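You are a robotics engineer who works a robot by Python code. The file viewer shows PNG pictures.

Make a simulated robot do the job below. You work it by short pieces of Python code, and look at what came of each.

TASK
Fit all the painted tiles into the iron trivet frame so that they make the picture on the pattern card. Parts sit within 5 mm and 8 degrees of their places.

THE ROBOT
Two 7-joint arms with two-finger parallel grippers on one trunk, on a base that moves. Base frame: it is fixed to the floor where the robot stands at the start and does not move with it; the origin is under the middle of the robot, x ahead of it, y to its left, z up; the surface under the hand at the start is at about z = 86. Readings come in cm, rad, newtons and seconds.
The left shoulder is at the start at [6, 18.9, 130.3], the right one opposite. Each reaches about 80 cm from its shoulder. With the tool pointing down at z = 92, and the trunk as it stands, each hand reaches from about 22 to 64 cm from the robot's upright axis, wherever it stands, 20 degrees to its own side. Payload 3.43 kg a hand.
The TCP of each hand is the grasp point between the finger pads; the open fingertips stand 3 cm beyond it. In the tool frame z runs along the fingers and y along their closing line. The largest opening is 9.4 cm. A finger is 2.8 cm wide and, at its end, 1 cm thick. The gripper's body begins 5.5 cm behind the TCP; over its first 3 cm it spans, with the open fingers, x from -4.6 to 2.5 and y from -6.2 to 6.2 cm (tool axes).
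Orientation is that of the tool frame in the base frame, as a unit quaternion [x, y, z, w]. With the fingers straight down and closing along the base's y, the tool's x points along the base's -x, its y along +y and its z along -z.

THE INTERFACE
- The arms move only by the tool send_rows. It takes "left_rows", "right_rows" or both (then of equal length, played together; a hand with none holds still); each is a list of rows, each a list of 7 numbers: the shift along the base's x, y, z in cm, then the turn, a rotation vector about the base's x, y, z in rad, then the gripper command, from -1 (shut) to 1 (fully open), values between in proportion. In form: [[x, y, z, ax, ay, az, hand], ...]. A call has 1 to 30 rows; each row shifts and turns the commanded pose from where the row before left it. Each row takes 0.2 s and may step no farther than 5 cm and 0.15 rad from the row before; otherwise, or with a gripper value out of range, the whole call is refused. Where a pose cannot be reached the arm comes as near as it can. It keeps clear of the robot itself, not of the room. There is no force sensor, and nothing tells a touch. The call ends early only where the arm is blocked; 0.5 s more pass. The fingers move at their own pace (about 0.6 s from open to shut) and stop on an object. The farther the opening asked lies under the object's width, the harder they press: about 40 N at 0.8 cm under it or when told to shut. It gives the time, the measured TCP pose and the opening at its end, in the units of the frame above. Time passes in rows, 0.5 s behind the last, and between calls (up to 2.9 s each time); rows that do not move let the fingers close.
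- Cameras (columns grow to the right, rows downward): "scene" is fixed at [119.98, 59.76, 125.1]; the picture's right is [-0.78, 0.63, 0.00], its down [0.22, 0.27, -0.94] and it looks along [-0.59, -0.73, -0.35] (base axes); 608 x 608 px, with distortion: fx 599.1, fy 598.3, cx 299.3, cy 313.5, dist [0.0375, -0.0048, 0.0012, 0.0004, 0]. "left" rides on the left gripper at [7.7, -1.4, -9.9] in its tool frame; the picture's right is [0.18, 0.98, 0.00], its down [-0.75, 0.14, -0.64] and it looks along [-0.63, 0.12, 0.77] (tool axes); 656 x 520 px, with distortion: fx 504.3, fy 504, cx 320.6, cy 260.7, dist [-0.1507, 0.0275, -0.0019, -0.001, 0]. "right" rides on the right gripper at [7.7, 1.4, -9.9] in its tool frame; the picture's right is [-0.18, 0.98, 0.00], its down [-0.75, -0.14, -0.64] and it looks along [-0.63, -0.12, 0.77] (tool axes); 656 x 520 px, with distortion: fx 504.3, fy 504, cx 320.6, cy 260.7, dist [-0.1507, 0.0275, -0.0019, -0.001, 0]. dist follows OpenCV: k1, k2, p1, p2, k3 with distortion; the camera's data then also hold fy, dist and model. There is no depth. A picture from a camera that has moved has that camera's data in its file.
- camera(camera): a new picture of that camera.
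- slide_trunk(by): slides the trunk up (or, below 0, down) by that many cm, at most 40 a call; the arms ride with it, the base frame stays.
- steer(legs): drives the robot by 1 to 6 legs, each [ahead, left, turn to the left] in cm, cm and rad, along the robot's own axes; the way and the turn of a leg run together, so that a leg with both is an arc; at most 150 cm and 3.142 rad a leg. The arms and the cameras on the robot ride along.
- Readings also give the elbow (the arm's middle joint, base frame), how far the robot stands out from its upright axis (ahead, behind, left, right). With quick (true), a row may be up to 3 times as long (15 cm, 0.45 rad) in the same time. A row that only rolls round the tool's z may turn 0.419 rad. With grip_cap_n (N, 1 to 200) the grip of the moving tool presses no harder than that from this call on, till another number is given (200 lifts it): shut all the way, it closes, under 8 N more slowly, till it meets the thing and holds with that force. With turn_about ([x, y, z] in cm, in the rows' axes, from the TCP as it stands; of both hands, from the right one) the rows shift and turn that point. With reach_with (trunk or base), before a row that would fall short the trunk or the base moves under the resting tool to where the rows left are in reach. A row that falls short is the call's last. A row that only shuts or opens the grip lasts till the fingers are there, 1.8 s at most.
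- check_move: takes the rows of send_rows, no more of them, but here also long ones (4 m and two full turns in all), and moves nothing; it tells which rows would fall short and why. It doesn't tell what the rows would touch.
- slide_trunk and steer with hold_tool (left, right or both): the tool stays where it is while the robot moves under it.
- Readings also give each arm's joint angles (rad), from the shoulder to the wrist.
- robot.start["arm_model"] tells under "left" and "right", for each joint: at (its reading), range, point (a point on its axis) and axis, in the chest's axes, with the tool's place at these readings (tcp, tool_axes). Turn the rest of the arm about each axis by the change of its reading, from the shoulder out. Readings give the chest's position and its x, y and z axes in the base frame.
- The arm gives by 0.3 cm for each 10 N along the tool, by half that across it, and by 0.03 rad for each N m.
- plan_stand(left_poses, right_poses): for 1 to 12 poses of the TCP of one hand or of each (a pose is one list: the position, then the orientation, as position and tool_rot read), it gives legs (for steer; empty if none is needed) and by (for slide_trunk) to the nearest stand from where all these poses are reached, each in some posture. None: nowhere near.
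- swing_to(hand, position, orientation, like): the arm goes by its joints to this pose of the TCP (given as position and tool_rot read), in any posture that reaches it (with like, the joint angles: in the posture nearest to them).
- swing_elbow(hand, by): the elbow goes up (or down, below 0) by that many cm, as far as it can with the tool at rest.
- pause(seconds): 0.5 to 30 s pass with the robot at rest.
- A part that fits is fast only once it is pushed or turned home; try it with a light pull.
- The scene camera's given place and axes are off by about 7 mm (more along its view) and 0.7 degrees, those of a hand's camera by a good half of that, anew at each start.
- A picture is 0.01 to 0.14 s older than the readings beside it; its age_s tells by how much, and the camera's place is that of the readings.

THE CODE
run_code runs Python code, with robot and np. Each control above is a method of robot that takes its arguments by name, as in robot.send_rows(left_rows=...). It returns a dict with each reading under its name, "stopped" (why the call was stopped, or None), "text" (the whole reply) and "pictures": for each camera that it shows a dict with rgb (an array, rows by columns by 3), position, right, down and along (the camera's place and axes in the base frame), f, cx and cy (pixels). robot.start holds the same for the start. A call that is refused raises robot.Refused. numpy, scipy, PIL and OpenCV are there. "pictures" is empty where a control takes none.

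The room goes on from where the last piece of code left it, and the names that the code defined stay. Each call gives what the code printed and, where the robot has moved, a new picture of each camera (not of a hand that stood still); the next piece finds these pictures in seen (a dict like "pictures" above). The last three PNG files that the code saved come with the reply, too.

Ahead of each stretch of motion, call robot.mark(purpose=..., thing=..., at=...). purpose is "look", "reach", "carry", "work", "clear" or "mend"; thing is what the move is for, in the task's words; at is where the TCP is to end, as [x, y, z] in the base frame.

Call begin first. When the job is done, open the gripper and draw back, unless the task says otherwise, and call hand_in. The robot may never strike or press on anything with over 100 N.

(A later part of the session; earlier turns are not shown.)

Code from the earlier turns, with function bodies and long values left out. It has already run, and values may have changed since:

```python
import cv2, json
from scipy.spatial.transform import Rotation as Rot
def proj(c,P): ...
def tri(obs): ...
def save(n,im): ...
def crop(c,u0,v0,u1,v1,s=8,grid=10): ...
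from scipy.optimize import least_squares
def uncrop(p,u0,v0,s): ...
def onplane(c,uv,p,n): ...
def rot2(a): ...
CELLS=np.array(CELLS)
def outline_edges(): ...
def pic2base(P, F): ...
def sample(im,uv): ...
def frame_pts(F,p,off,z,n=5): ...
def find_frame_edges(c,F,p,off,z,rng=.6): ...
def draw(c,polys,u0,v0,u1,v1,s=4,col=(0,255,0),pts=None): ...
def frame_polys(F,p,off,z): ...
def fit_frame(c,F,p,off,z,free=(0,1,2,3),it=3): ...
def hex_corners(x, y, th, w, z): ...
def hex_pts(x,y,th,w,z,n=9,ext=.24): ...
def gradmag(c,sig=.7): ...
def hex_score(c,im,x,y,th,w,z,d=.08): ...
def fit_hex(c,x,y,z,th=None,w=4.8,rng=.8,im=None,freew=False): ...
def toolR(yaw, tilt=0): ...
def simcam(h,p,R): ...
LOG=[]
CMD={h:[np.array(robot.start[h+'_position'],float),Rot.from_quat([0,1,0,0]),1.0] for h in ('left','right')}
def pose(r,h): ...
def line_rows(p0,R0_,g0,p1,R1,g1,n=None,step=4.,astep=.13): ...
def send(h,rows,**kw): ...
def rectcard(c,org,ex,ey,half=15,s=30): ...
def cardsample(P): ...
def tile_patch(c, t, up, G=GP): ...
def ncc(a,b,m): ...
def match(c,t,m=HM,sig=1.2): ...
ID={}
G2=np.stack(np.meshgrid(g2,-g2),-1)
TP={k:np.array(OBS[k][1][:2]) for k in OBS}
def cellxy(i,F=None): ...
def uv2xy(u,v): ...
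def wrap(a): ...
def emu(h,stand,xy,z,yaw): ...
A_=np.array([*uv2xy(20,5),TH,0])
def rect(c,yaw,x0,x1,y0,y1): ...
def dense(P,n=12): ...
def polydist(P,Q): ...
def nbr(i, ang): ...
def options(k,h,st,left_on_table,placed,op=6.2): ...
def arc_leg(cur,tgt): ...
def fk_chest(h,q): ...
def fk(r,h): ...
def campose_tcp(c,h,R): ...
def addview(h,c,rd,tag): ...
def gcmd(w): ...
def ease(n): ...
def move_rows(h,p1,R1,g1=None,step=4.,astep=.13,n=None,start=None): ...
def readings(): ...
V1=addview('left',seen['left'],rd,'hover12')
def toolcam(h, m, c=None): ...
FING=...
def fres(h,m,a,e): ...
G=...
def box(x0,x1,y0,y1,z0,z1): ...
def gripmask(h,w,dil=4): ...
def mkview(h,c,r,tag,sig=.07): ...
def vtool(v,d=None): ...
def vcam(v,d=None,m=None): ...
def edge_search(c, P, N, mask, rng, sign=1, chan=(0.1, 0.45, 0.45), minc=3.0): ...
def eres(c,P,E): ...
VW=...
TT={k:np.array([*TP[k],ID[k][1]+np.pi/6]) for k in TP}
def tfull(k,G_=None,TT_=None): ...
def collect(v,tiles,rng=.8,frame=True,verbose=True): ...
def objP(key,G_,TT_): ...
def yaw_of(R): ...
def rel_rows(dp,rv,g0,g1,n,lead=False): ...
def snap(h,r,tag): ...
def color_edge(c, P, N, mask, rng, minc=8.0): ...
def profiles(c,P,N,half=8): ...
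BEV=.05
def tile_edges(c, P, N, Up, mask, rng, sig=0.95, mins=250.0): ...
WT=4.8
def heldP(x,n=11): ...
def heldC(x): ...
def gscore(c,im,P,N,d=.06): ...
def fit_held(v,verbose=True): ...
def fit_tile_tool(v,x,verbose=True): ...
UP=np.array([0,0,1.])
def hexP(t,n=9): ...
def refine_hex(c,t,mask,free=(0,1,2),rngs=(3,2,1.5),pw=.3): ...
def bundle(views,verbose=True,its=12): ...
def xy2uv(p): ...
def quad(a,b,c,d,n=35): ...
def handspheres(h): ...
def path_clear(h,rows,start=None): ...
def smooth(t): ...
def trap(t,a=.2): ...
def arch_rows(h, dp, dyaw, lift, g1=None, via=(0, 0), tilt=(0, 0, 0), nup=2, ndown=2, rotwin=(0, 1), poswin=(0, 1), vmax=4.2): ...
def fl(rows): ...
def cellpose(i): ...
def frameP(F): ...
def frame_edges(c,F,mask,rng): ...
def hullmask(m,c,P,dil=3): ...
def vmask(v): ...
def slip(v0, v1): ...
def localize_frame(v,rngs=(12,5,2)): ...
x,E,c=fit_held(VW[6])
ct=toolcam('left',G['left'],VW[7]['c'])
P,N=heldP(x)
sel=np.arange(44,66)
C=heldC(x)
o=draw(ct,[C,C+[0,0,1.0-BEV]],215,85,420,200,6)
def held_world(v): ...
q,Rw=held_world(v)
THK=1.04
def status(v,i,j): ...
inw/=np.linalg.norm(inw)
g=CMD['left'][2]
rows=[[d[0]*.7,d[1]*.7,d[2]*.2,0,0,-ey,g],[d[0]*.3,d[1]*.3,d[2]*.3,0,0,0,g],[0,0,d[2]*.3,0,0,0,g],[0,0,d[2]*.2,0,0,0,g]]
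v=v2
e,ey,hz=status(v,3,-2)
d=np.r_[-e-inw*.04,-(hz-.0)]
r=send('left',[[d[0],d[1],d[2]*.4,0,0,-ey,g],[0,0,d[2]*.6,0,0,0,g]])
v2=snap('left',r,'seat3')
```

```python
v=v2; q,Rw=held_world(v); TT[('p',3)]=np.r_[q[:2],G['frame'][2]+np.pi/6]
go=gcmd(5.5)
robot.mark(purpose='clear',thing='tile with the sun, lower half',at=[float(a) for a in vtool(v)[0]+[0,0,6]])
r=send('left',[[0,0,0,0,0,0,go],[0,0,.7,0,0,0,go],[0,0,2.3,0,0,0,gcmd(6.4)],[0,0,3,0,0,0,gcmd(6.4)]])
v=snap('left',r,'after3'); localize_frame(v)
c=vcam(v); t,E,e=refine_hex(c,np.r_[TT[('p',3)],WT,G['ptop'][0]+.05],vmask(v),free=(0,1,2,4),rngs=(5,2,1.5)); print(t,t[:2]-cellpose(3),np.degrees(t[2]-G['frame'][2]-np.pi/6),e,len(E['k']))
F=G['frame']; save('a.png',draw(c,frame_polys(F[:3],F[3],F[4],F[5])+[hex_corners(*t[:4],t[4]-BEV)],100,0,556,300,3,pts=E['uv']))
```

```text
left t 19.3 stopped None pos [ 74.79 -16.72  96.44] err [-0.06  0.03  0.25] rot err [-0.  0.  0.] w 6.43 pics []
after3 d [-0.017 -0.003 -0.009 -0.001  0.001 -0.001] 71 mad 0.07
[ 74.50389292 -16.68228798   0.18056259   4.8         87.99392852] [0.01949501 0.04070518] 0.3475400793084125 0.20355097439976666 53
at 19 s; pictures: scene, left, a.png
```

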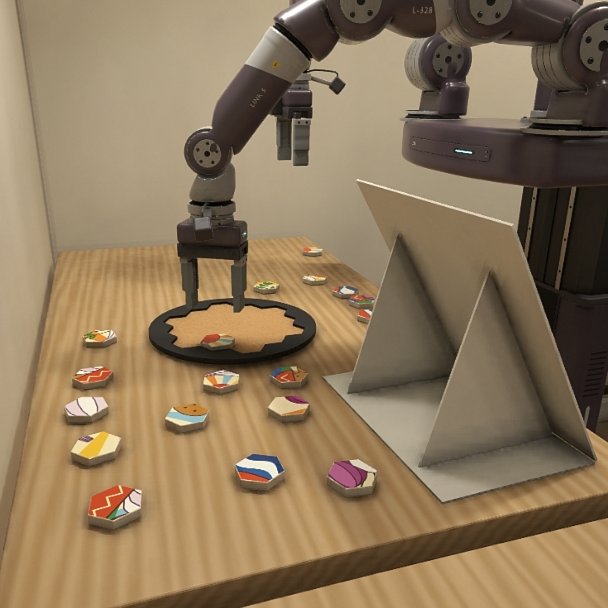

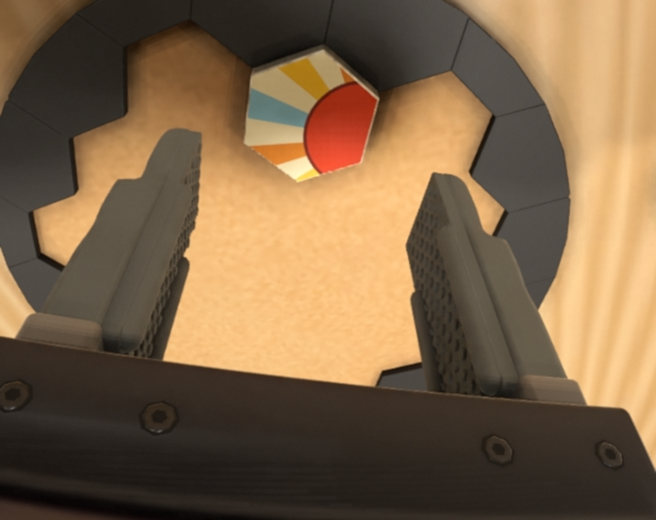

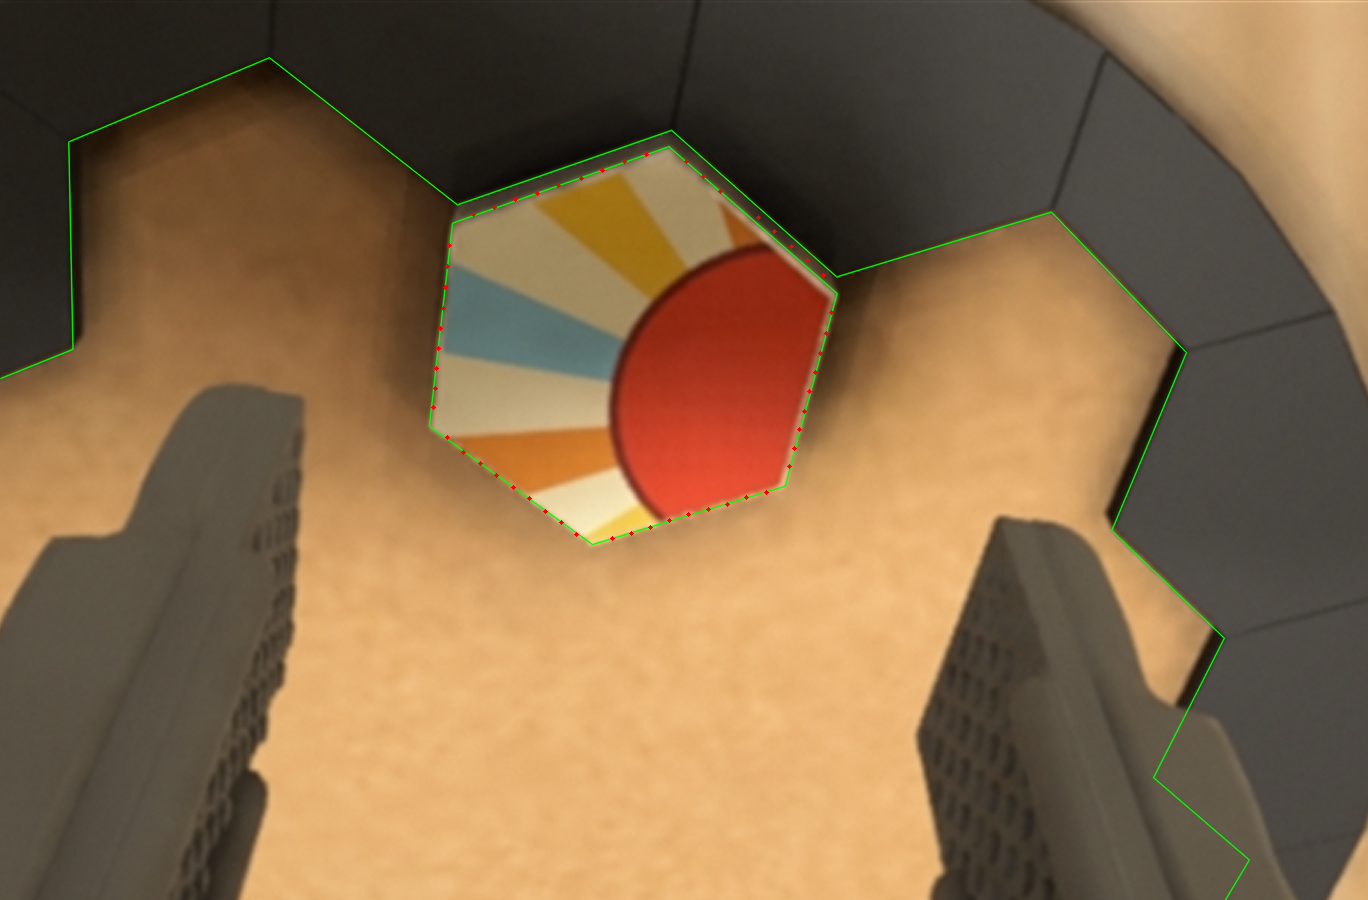

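```python
from scipy.interpolate import CubicSpline
v['edges'][('p',3)]=E; TT[('p',3)]=t[:3].copy(); G['ptop'][0]=87.96; PLACED={3:12}; ONTABLE=[k for k in TP if k!=12]
def way_rows(h,pts,dyaw,g1=None,n=None,tilt=(0,0,0),rotwin=(0,1),vmax=4.2):
    # smooth path through offsets pts (from the present pose)
    P=np.vstack([np.zeros(3),pts]); L_=np.r_[0,np.cumsum(np.linalg.norm(np.diff(P,axis=0),axis=1))]; sp=CubicSpline(L_/L_[-1],P,bc_type='natural')
    g0=CMD[h][2]; g1=g0 if g1 is None else g1
    n=n or int(np.ceil(max(L_[-1]/vmax*1.35,abs(dyaw)/.146*1.14/(rotwin[1]-rotwin[0]),3))); t=np.arange(n+1)/n
    Q=sp(trap(t)); a=trap((t-rotwin[0])/(rotwin[1]-rotwin[0]),.12)
    return [[*(Q[k+1]-Q[k]),*(np.array(tilt)/n+[0,0,dyaw*(a[k+1]-a[k])]),g0+(g1-g0)*min(1,(k+1)/n*1.5)] for k in range(n)]
def send2(lr,rr_,**kw):
    r=robot.send_rows(left_rows=fl(lr),right_rows=fl(rr_),**kw); LOG.append(r)
    for h,rows in (('left',lr),('right',rr_)):
        for w in rows: CMD[h][0]=CMD[h][0]+w[:3]; CMD[h][1]=Rot.from_rotvec(w[3:6])*CMD[h][1]; CMD[h][2]=w[6]
        p,R=pose(r,h); print(h,'t',r['time'],'stopped',r['stopped'],'pos',p,'err',(p-CMD[h][0]).round(2),'rot err',(R*CMD[h][1].inv()).as_rotvec().round(3),'w',r[h+'_gripper_width'])
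    return r
def tile_yaw(k,j): return TT[k][2]-np.pi/6+j*np.pi/3
pl=vtool(v)[0]
CMD['right'][0]=(pose(r,'right')[0]+fk(r,'right')[0])/2; CMD['right'][1]=fk(r,'right')[1]
options(16,'right',A_,ONTABLE,list(PLACED))
n=18
lr=way_rows('left',[np.array([67,-14,109.])-pl,np.array([58,-4,123.])-pl,np.array([63,20,126.])-pl],np.radians(85),n=n)
yg=tile_yaw(16,-1); tg=np.r_[TT[16][:2],95.]; pr_=CMD['right'][0]; print(np.degrees(yg))
rr_=way_rows('right',[tg-pr_],wrap(yg-yaw_of(CMD['right'][1])),gcmd(6.2),n=n)
print(path_clear('left',lr),np.linalg.norm(np.array(lr)[:,:3],axis=1).max()); print(robot.check_move(left_rows=fl(lr),right_rows=fl(rr_))['text'])
```

```text
t16->c16 right
   j=-2 yaw -149->-140 rel -141->-150 clear 0.4 under fingers [None, 13] free
   j=-1 yaw -89->-80 rel -81->-90 clear 2.5 under fingers [None, 12] free
   j=0 yaw -29->-20 rel -21->-30 clear -0.4 under fingers [17, None] free
   j=1 yaw 31->40 rel 39->30 clear 0.4 under fingers [13, None] free
   j=2 yaw 91->100 rel 99->90 clear 2.5 under fingers [12, None] free
   j=3 yaw 151->160 rel 159->150 clear -0.4 under fingers [None, 17] free
-91.12644167052987
(7.5, 19.8) 4.420689525009101
every row is in reach
at 19 s; pictures: scene
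```

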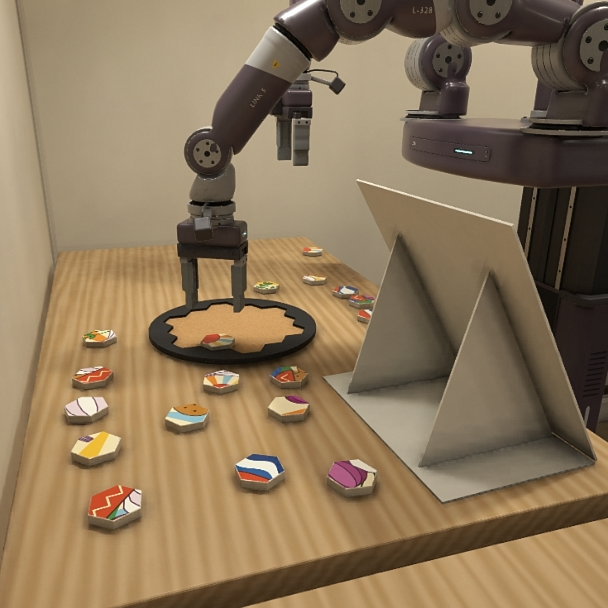

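```python
robot.mark(purpose='reach',thing='tile with waves, bottom left',at=[float(a) for a in tg])
r=send2(lr,rr_); print(r['text'])
vl=snap('left',r,'park'); v=snap('right',r,'hover16')
def measure_tile(v,k,rng=.8,show=True):
    c=vcam(v); t=tfull(k); t[3]=WT; im=gradmag(c); m=vmask(v)
    def sc(a):
        P,N=hexP(a); return gscore(c,im,P,N)
    t=max((t+[dx,dy,dt,0,0] for dx in np.arange(-rng,rng+.01,.1) for dy in np.arange(-rng,rng+.01,.1) for dt in (-.05,0,.05)),key=sc)
    t1,E,e=refine_hex(c,t,m,rngs=(3,2,1.5)); t2,E2,e2=refine_hex(c,t1,m,free=(0,1,2,4),rngs=(2,1.5))
    s=match(c,t1); i,j=divmod(int(np.argmax(s)),6); up=t1[2]+np.pi/6+j*np.pi/3
    print(f't{k} at',t1[:2].round(2),'moved',(t1[:2]-TT[k][:2]).round(2),'mad',round(e,2),len(E['k']),'| free z',t2[:2].round(2),t2[4].round(2),round(e2,2),'| match c',i,round(s.max(),2),'next',np.sort(s.ravel())[-2].round(2),'up',np.degrees(wrap(up)).round(1),'was',np.degrees(wrap(TT[k][2]-np.pi/6)).round(1))
    v['edges'][k]=E2
    if show:
        uv=proj(c,t1[[0,1,4]]); save('tile.png',np.hstack([draw(c,[hex_corners(*t2[:4],t2[4]-BEV)],uv[0]-85,uv[1]-85,uv[0]+85,uv[1]+85,3,pts=E2['uv'])[:500,:500],cv2.resize(np.vstack([tile_patch(c,t1,up,G2),cardsample(CELLS[i]+G2)]).astype(np.uint8),(250,500))]))
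    return t1,t2,i,up
t1,t2,i,up=measure_tile(v,16)
save('b.png',np.clip(np.hstack([crop(v['c'],160,135,240,275,7),crop(v['c'],400,90,480,230,7)])*1.4,0,255).astype(np.uint8))
ct=toolcam('right',G['right']); print([proj(ct,[sx*G['fing'][0],sy*(v['w']/2+G['fing'][1]),3]).round(1) for sy in (-1,1) for sx in (1,-1)])
```

```text
left t 23.4 stopped None pos [ 62.83  20.32 125.81] err [-0.31  0.4   0.01] rot err [-0.004 -0.002  0.001] w 6.43
right t 23.4 stopped None pos [ 39.22 -24.69  95.08] err [-0.01  0.06  0.08] rot err [ 0.005  0.    -0.   ] w 6.16
time: 23.4
left_position: [62.83, 20.32, 125.81]
left_tool_rot: [0.459, 0.889, -0.002, 0.001]
left_gripper_width: 6.43
left_joint angles: [0.592, 0.089, 0.101, 2.072, 0.007, 0.881, -1.19]
left_elbow: [40.55, 14.92, 161.16]
right_position: [39.22, -24.69, 95.08]
right_tool_rot: [0.714, 0.7, 0.002, -0.002]
right_gripper_width: 6.16
right_joint angles: [-0.229, 0.01, 1.564, 1.56, 0.606, 0.01, 0.855]
right_elbow: [35.72, -24.15, 142.65]
left joints allow a turn about the tool's z of: [1.745, -4.189]
right joints allow a turn about the tool's z of: [4.363, -6.283]
trunk travel left (down, up): [-87.5, 11.5]
robot x, y, heading: [20.65, -2.39, -0.355]
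stands out: [37.1, 25.8, 41.5, 26.7]
chest position: [20.67, -2.52, 130.13]
chest axes: [[0.9369, -0.3495, -0.0006], [0.3495, 0.9369, -0.0005], [0.0007, 0.0002, 1.0]]
t16 at [ 39.26 -24.77] moved [ 0.03 -0.02] mad 0.26 54 | free z [ 39.25 -24.79] 87.08 0.09 | match c 16 0.92 next 0.67 up -31.2 was -31.1
[array([190. , 151.8]), array([220.5, 231. ]), array([425.3, 110.2]), array([431.6, 198.1])]
at 23 s; pictures: scene, right, left, tile.png, b.png
```

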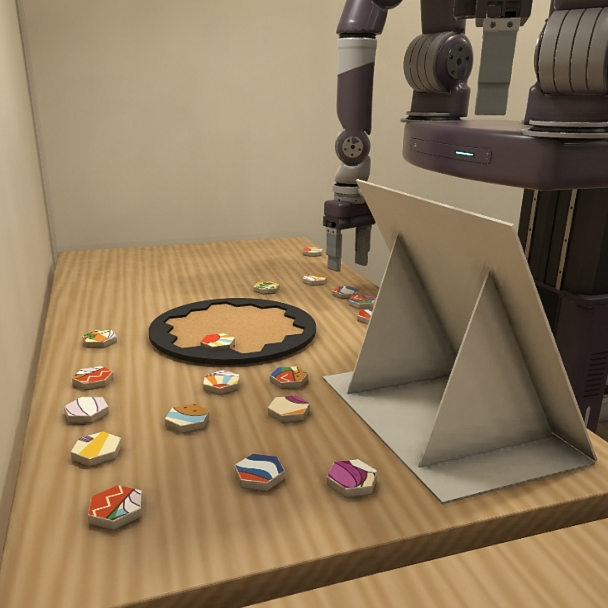

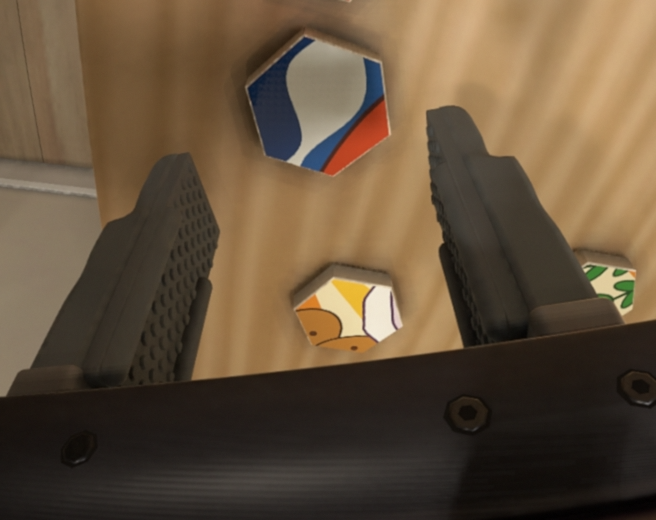

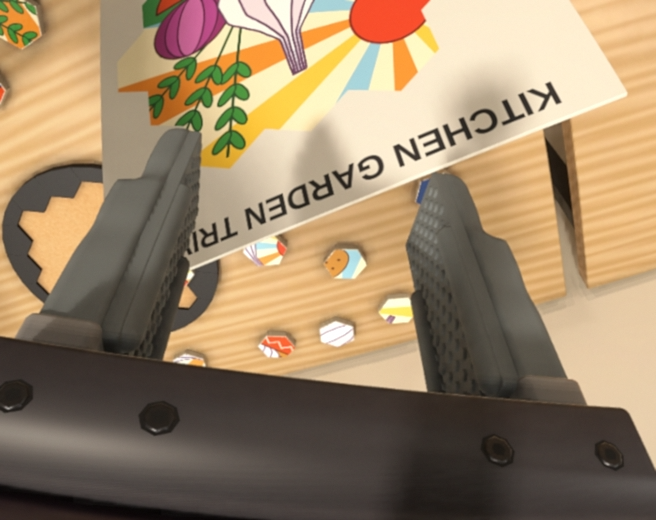

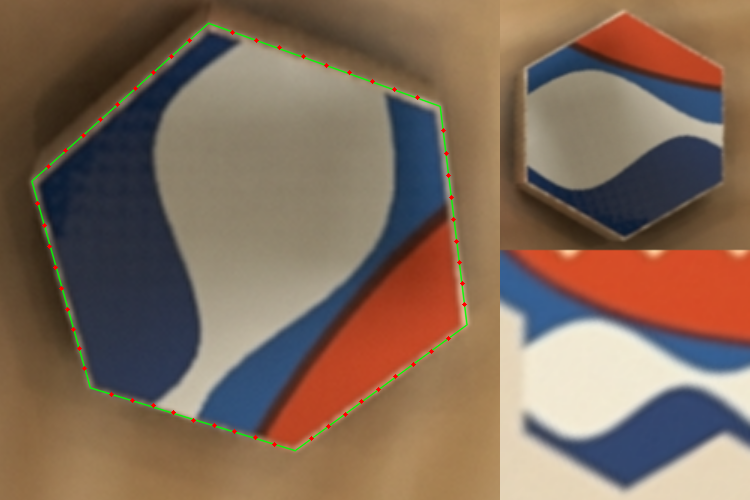

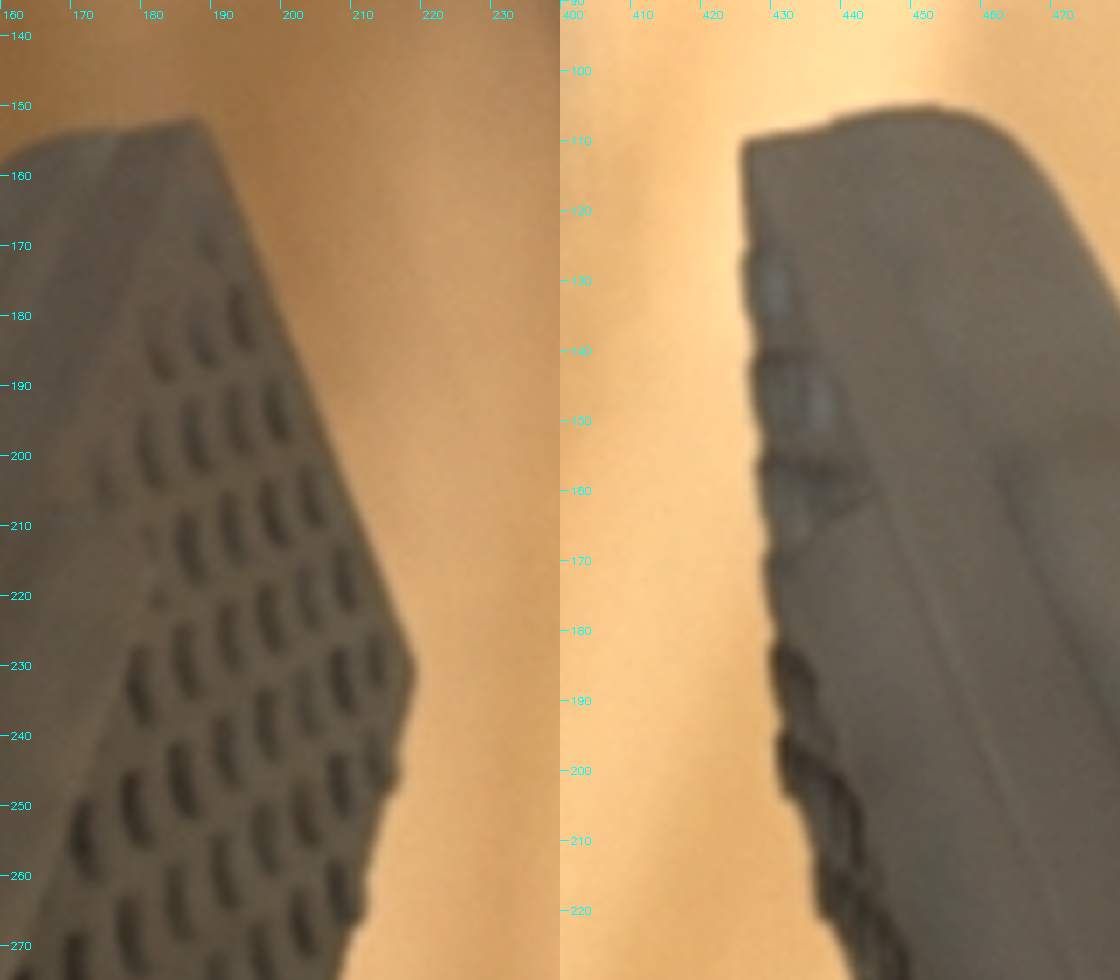

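```python
FING['right']+=[(6.2,-1,1,(189.2,151.6)),(6.2,-1,-1,(219.6,230.5)),(6.2,1,1,(425.8,109.8))]
NAME={1:'tile with bowl and garlic, right',2:'tile with yellow ray and garlic tip',3:'garlic tile',4:'tile with bowl and garlic, left',5:'tile with herbs and garlic neck',6:'tile with waves, bottom right',7:'tile with potato and blue ray',8:'tile with rays and garlic neck',9:'onion tile',10:'tile with onion edge',11:'tile with bowl end and potato',12:'tile with the sun, lower half',13:'tile with herbs on orange',14:'tile with waves, bottom middle',15:'tile with bowl end and onion',16:'tile with waves, bottom left',17:'tile with potatoes and garlic edge',18:'tile with herbs on yellow',19:'tile with the sun, upper half'}
def pick(h,k,j,v,t2,up,depth=.45,op=5.7):
    p,R=vtool(v); z=.7*t2[4]+.3*G['tile'][1]
    tgt=np.array([t2[0],t2[1],z-depth+3]); dp=tgt-p; rv=(toolR(up+j*np.pi/3)*R.inv()).as_rotvec(); print('pick',dp.round(2),rv.round(3))
    assert np.linalg.norm(rv)<.3 and np.linalg.norm(dp[:2])<2
    robot.mark(purpose='reach',thing=NAME[k],at=[float(a) for a in tgt])
    r=send(h,rel_rows(dp,rv,CMD[h][2],gcmd(op),4,True)+[[0,0,0,0,0,0,-1]],grip_cap_n=15)
    vg=snap(h,r,f'grip{k}'); x,E,c=fit_held(vg); print('fk moved',(vg['pf']-v['pf']).round(2))
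    save('held.png',draw(c,[heldC(x)],200,70,450,300,3,pts=E['uv']))
    return vg
vg=pick('right',16,-1,v,t2,up)
```

```text
pick [ 0.07 -0.23 -5.4 ] [-0.005  0.    -0.003]
right t 26.3 stopped None pos [ 39.21 -24.92  89.55] err [-0.09  0.06 -0.05] rot err [ 0.001  0.003 -0.006] w 4.75 pics []
held [ 0.045 -0.023  2.468 -0.002  0.011 -0.005] [(9, -0.08), (11, 0.04), (11, 0.07), (11, 0.01), (11, -0.06), (11, 0.14)] mad 0.13
fk moved [ 0.03 -0.36 -5.46]
at 26 s; pictures: scene, right, held.png
```

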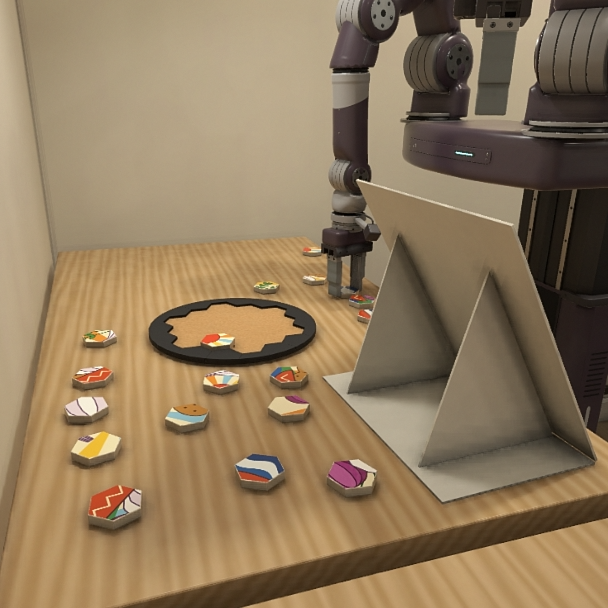

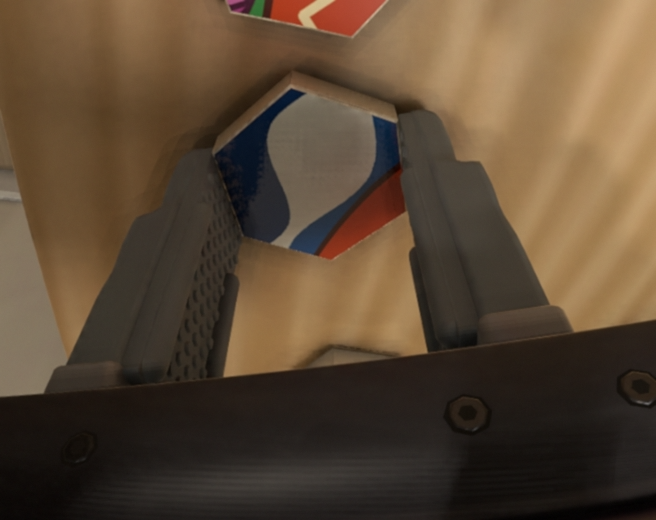

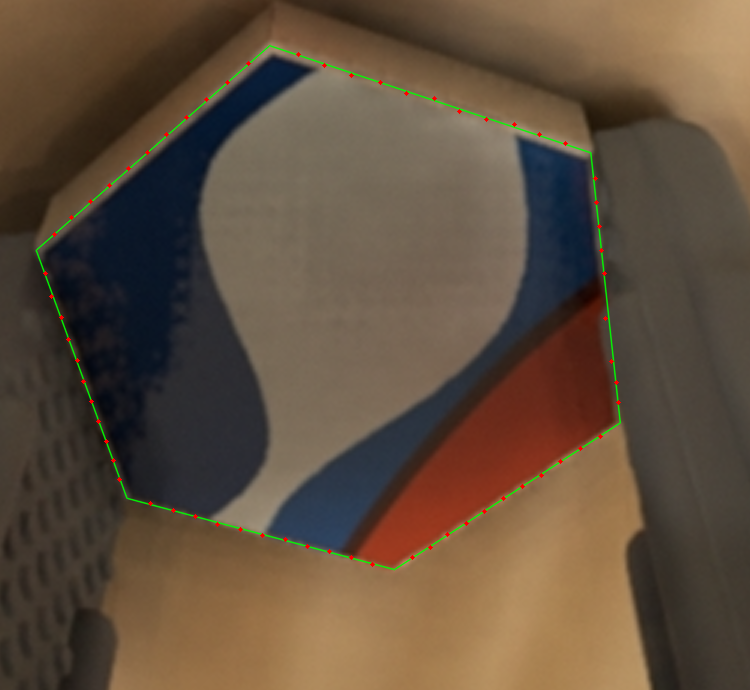

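```python
def ptile(i): return np.r_[TT[('p',i)],WT,G['ptop'][0]]
def pmask(v,m):
    c=vcam(v)
    for i in PLACED:
        C=hex_corners(*ptile(i)); m=hullmask(m,c,np.vstack([C,C-[0,0,1.05]]),3)
    return m
def localize(v,rngs=(12,5,2),verbose=True,psig=.02):
    m0=vmask(v); PF=frameP(G['frame'])[0]; ids=list(PLACED); dt={i:np.zeros(3) for i in ids}
    for it,rg in enumerate(tuple(rngs)+(1.5,)):
        c=vcam(v); EF=frame_edges(c,G['frame'],pmask(v,m0),max(rg,2)); ET={}
        for i in ids:
            t=ptile(i); t[:3]+=dt[i]; P,N=hexP(t)
            if rg>6 and EF is not None and len(EF['k'])>25: continue
            E=tile_edges(c,P,N,UP,m0,min(rg,4),mins=150)
            if E is not None and len(E['k'])>=6: ET[i]=E
        ks=list(ET)
        def f(y):
            c=vcam(v,y[:6]); out=[y[:6]/([.15]*3+[.002]*3)*.4]
            if EF is not None: out.append(eres(c,PF,EF))
            for n,i in enumerate(ks):
                d=y[6+3*n:9+3*n]; t=ptile(i); t[:3]+=d; out+= [eres(c,hexP(t)[0],ET[i])*.6,d/[psig,psig,psig/3]*.4]
            return np.concatenate(out)
        s=least_squares(f,np.r_[v['d'],np.concatenate([dt[i] for i in ks]) if ks else []],loss='soft_l1',f_scale=.4); v['d']=s.x[:6].copy()
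        for n,i in enumerate(ks): dt[i]=s.x[6+3*n:9+3*n].copy()
    c=vcam(v)
    if EF is not None: v['edges']['F']=EF
    v['pt']={}
    for i in ks:
        t=ptile(i); t[:3]+=dt[i]; v['pt'][i]=(t,ET[i],np.median(np.abs(eres(c,hexP(t)[0],ET[i]))))
    if verbose:
        print(v['tag'],'d',v['d'].round(3),'rim',0 if EF is None else (len(EF['k']),float(np.median(np.abs(eres(c,PF,EF))).round(2))),
          'tiles',{i:(len(E['k']),round(float(e),2),tuple(float(a) for a in dt[i].round(2))) for i,(t,E,e) in v['pt'].items()})
def show(v,name='view.png',box_=(0,0,656,410),s=2,gain=1.25):
    c=dict(vcam(v)); c['rgb']=np.clip(c['rgb']*gain,0,255).astype(np.uint8); pts=[v['edges']['F']['uv']] if 'F' in v['edges'] else []
    pts+=[E['uv'] for t,E,e in v.get('pt',{}).values()]
    save(name,draw(c,[],*box_,s,pts=np.vstack(pts) if pts else None))
def pic2b(ru): return pic2base(np.array(ru,float),(0,0,G['frame'][2]))
def carry(h,k,j,vg,hover,offs=(0,0),lift=4.,via=(0,0),dyaw=None,**kw):
    i=ID[k][0]; p,R=vtool(vg); x=vg['held']; Rp=toolR(G['frame'][2]+j*np.pi/3+x[3])
    tgt=np.r_[cellpose(i)+pic2b(offs),G['ptop'][0]+hover]-Rp.apply(x[:3]); dy=wrap(yaw_of(Rp)-yaw_of(R))
    if dyaw is not None: dy+=2*np.pi*np.round((np.radians(dyaw)-dy)/(2*np.pi))
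    tl=(Rp*(Rot.from_rotvec([0,0,dy])*R).inv()).as_rotvec()
    rows=arch_rows(h,tgt-p,dy,lift,via=via,**kw); rows[-2][3]+=tl[0]*.5; rows[-2][4]+=tl[1]*.5
    chk=robot.check_move(**{h+'_rows':fl(rows)})['text']; pc=path_clear(h,rows); print('carry',len(rows),'rows, turn',np.degrees(dy).round(),'clear',pc,chk)
    assert chk.startswith('every') and pc[0]>1.2 and pc[1]>0
    robot.mark(purpose='carry',thing=NAME[k],at=[float(a) for a in tgt])
    r=send(h,rows); return look_held(h,r,vg,k,j,'over')
def look_held(h,r,vg,k,j,tag):
    v=snap(h,r,f'{tag}{k}'); v['held']=vg['held'].copy(); s=slip(vg,v); v['slip']=s; print('slip',s); localize(v); status(v,ID[k][0],j); show(v); return v
vo=carry('right',16,-1,vg,1.0,offs=(.06,.1))
```

```text
carry 10 rows, turn 12.0 clear (7.5, 31.5) every row is in reach
right t 30.0 stopped None pos [ 61.83 -14.9   91.5 ] err [-0.09 -0.01  0.07] rot err [ 0.002  0.005 -0.002] w 4.75 pics []
slip (array([-0.08, -0.12]), np.float64(0.95))
over16 d [-0.02   0.055  0.237  0.     0.001 -0.005] rim (27, 0.29) tiles {3: (17, 0.49, (-0.03, -0.1, 0.01))}
  tile-cell xy [-0.059  0.01 ] (right,up [ 0.011 -0.059]) yaw 0.04 above seat 1.337 tilt [-0.0001  0.0108]
at 30 s; pictures: scene, right, view.png
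```

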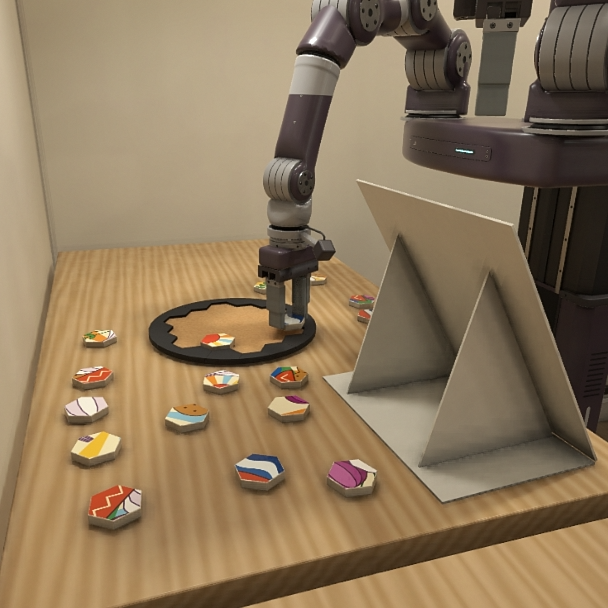

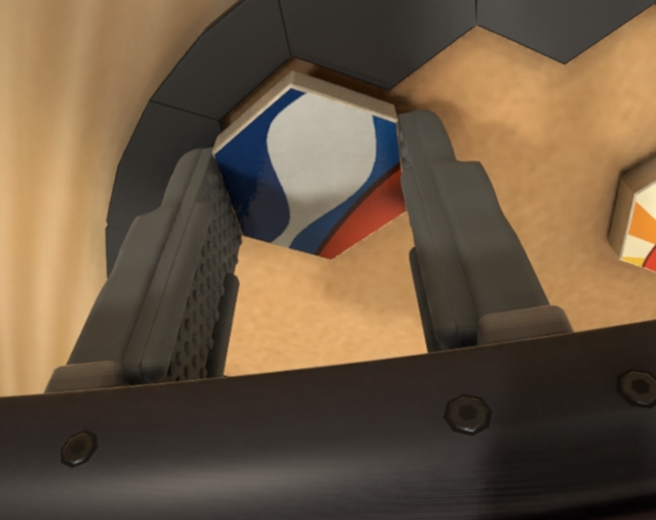

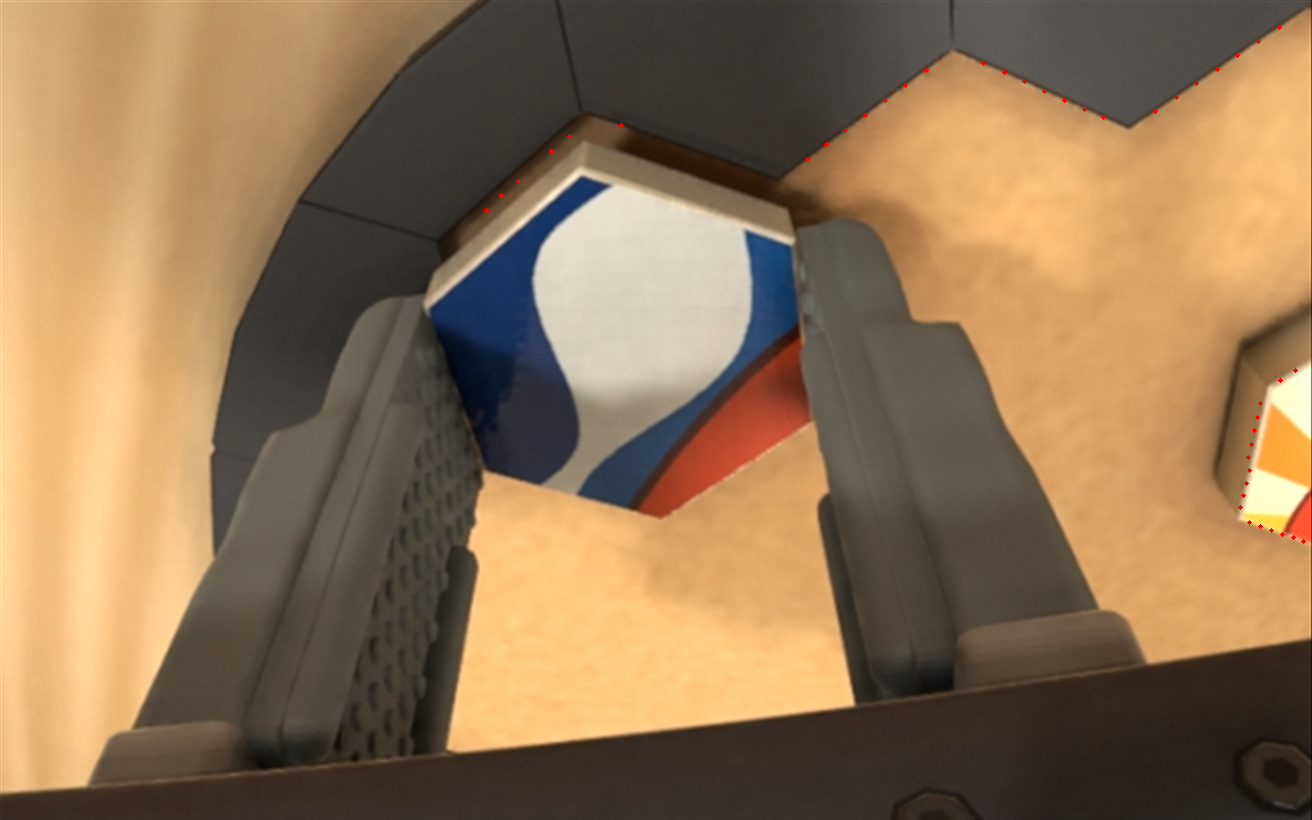

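```python
def frame_edges(c,F,mask,rng):
    P,N=frameP(F); n=len(P)//2; vv=c['position']-P; s=np.sum(vv[:,:2]*N[:,:2],1)/np.linalg.norm(vv,axis=1)
    use=np.where(np.r_[s[:n]>.0,s[n:]<=0])[0]
    E=edge_search(c,P[use],N[use],mask,rng,chan=(1,0,-.8),minc=4)
    if E is None: return None
    E['k']=use[E['k']]; im=c['rgb'].astype(float)
    a=sample(im,E['uv']-3*E['n']); b=sample(im,E['uv']+3*E['n']); ca=a[:,0]-a[:,2]; cb=b[:,0]-b[:,2]
    ok=(a[:,0]>1.35*a[:,2])&(ca>22)&(cb<.3*ca+2)&(cb<22)&(b[:,0]<135)
    E={q:w[ok] for q,w in E.items()}
    return E if len(E['k']) else None
v=vo; v['d']=np.zeros(6); localize(v); status(v,16,-1); c=vcam(v); F=G['frame']
print(eres(c,frameP(F)[0],v['edges']['F']).round(1),v['edges']['F']['k'])
save('a.png',draw(c,frame_polys(F[:3],F[3],F[4],F[5])+[hex_corners(*ptile(3)[:4],ptile(3)[4]-BEV)],190,0,656,300,3,pts=v['edges']['F']['uv']))
save('b.png',np.clip(crop(c,370,0,656,130,5,0)*1.3,0,255).astype(np.uint8))
```

```text
over16 d [ 0.081 -0.03   0.014 -0.    -0.001 -0.003] rim (35, 0.09) tiles {3: (17, 0.16, (-0.03, -0.02, -0.0))}
  tile-cell xy [ 0.047 -0.076] (right,up [0.056 0.07 ]) yaw 0.19 above seat 1.114 tilt [0.0019 0.0104]
[ 0.1  0.   0.   0.   0.  -0.  -0.1 -0.2 -0.  -0.1 -0.1 -0.2 -0.2 -0.   0.  -0.  -0.1 -0.1 -0.  -0.2 -0.2  0.2  0.   0.2  0.2  0.1  0.2 -0.3  0.1  0.   0.1
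 -0.1  0.   0.1  0.3] [ 98  99 100 101 102 103 104 126 127 128 129 130 131 132 133 134 135 136 137 138 139 154 155 156 157 158 159 160 161 162 163 164 165 166 167]
at 30 s; pictures: a.png, b.png
```

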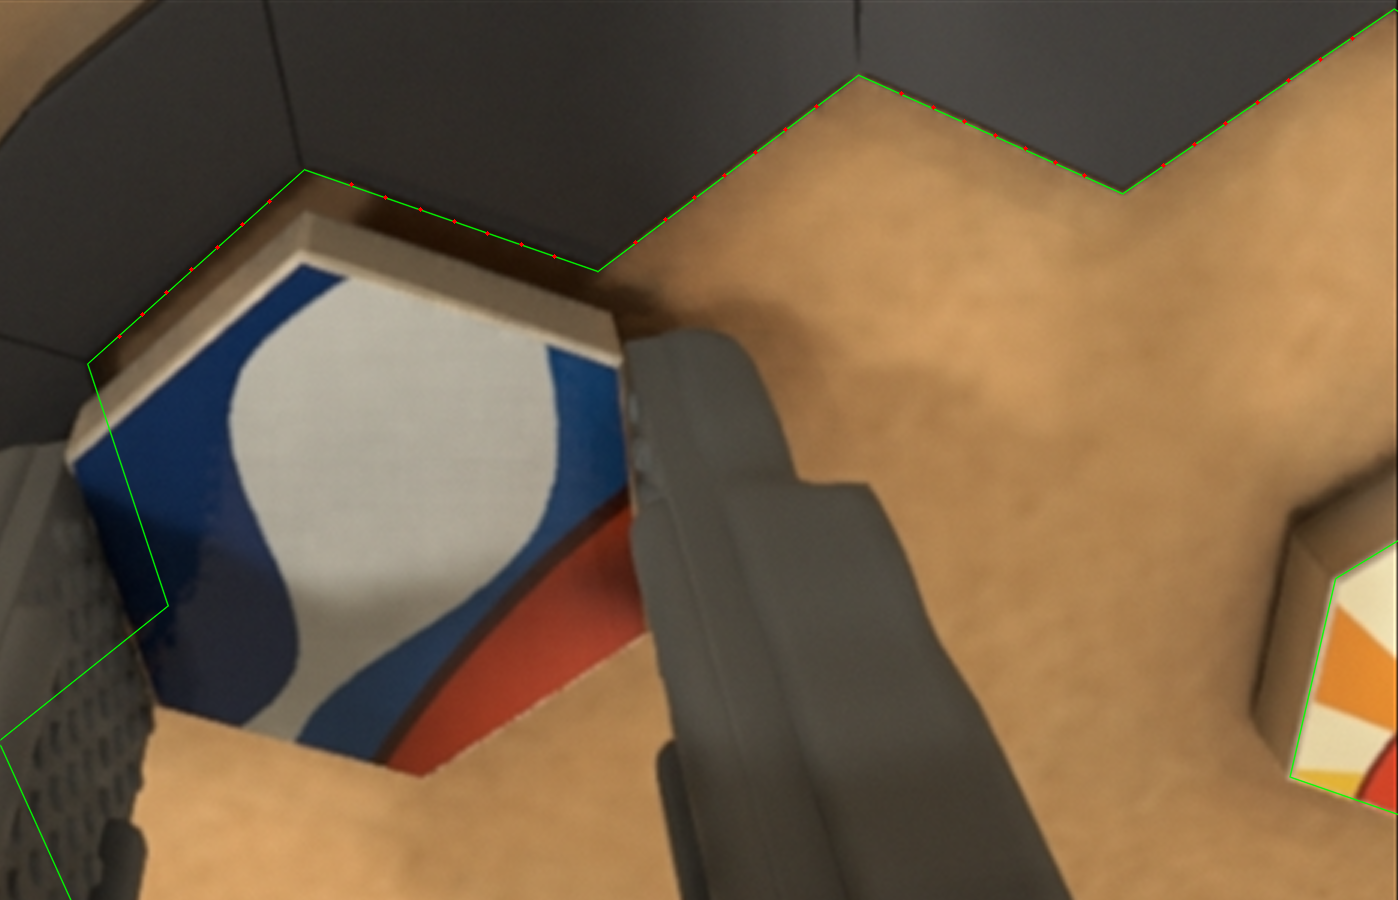

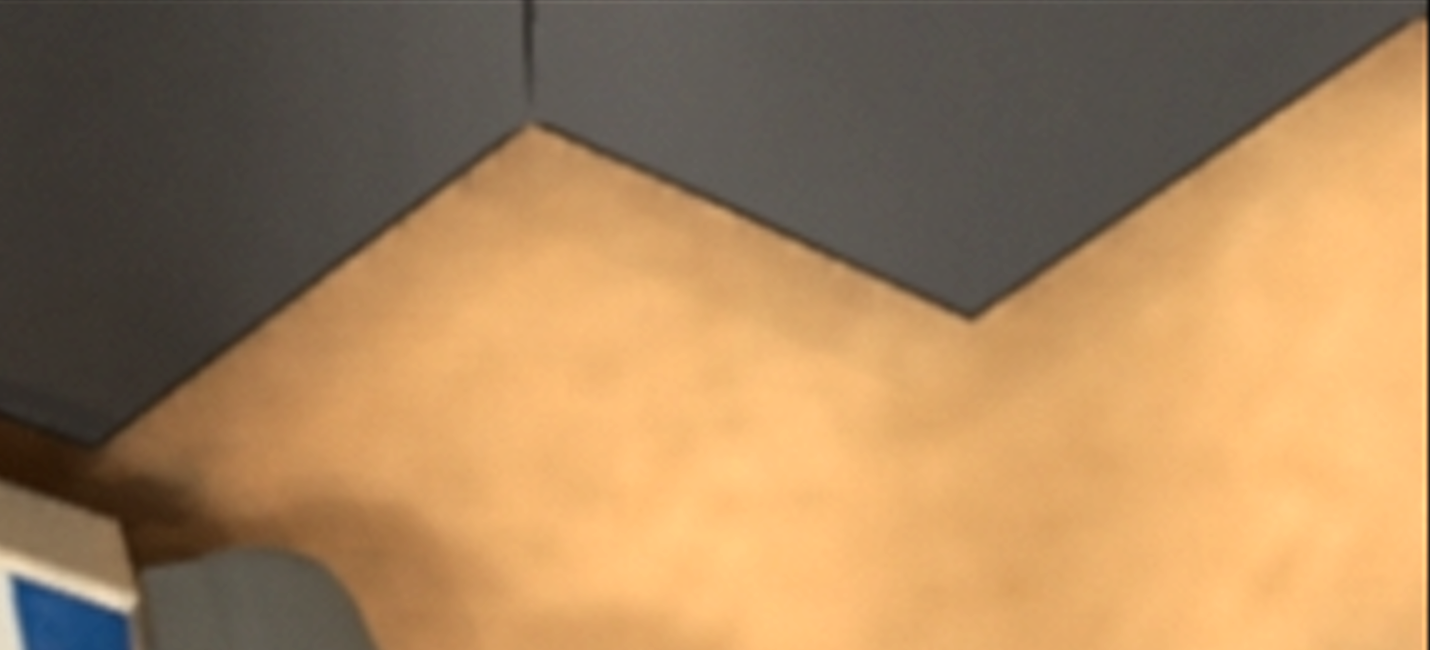

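```python
def insert(h,k,j,v,vg,stages,tag='seat'):
    # stages: (right, up, height above seat) of the tile, one row each
    i=ID[k][0]; e,ey,hz=status(v,i,j); cur=np.r_[e,hz]; rows=[]; g=CMD[h][2]
    for n,s in enumerate(stages):
        nx=np.r_[pic2b(s[:2]),s[2]]; rows.append([*(nx-cur),0,0,-ey if n==0 else 0,g]); cur=nx
    d=np.sum(np.array(rows)[:,:3],0)
    robot.mark(purpose='carry',thing=NAME[k],at=[float(a) for a in vtool(v)[0]+d])
    r=send(h,rows); v2=look_held(h,r,vg,k,j,tag)
    print('  commanded',d.round(3),'moved',(held_world(v2)[0]-held_world(v)[0]).round(3),'fk',(v2['pf']-v['pf']).round(3))
    return v2
vs=insert('right',16,-1,vo,vg,[(.06,.1,.8),(.06,.1,.4),(.06,.1,.12),(-.035,-.06,.08),(-.035,-.06,0.)])
```

```text
tile-cell xy [ 0.047 -0.076] (right,up [0.056 0.07 ]) yaw 0.19 above seat 1.114 tilt [0.0019 0.0104]
right t 31.3 stopped None pos [ 61.84 -14.72  90.36] err [0.01 0.04 0.04] rot err [-0.     0.002  0.001] w 4.75 pics []
slip (array([-0.06, -0.15]), np.float64(0.94))
seat16 d [ 0.025 -0.069  0.054 -0.     0.     0.001] rim (19, 0.06) tiles {3: (11, 0.69, (-0.03, -0.01, 0.01))}
  tile-cell xy [-0.026 -0.012] (right,up [ 0.02  -0.021]) yaw 0.32 above seat 0.049 tilt [0.0028 0.0093]
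  commanded [-0.091  0.13  -1.114] moved [-0.073  0.064 -1.065] fk [-0.026  0.077 -1.092]
at 31 s; pictures: scene, right, view.png
```

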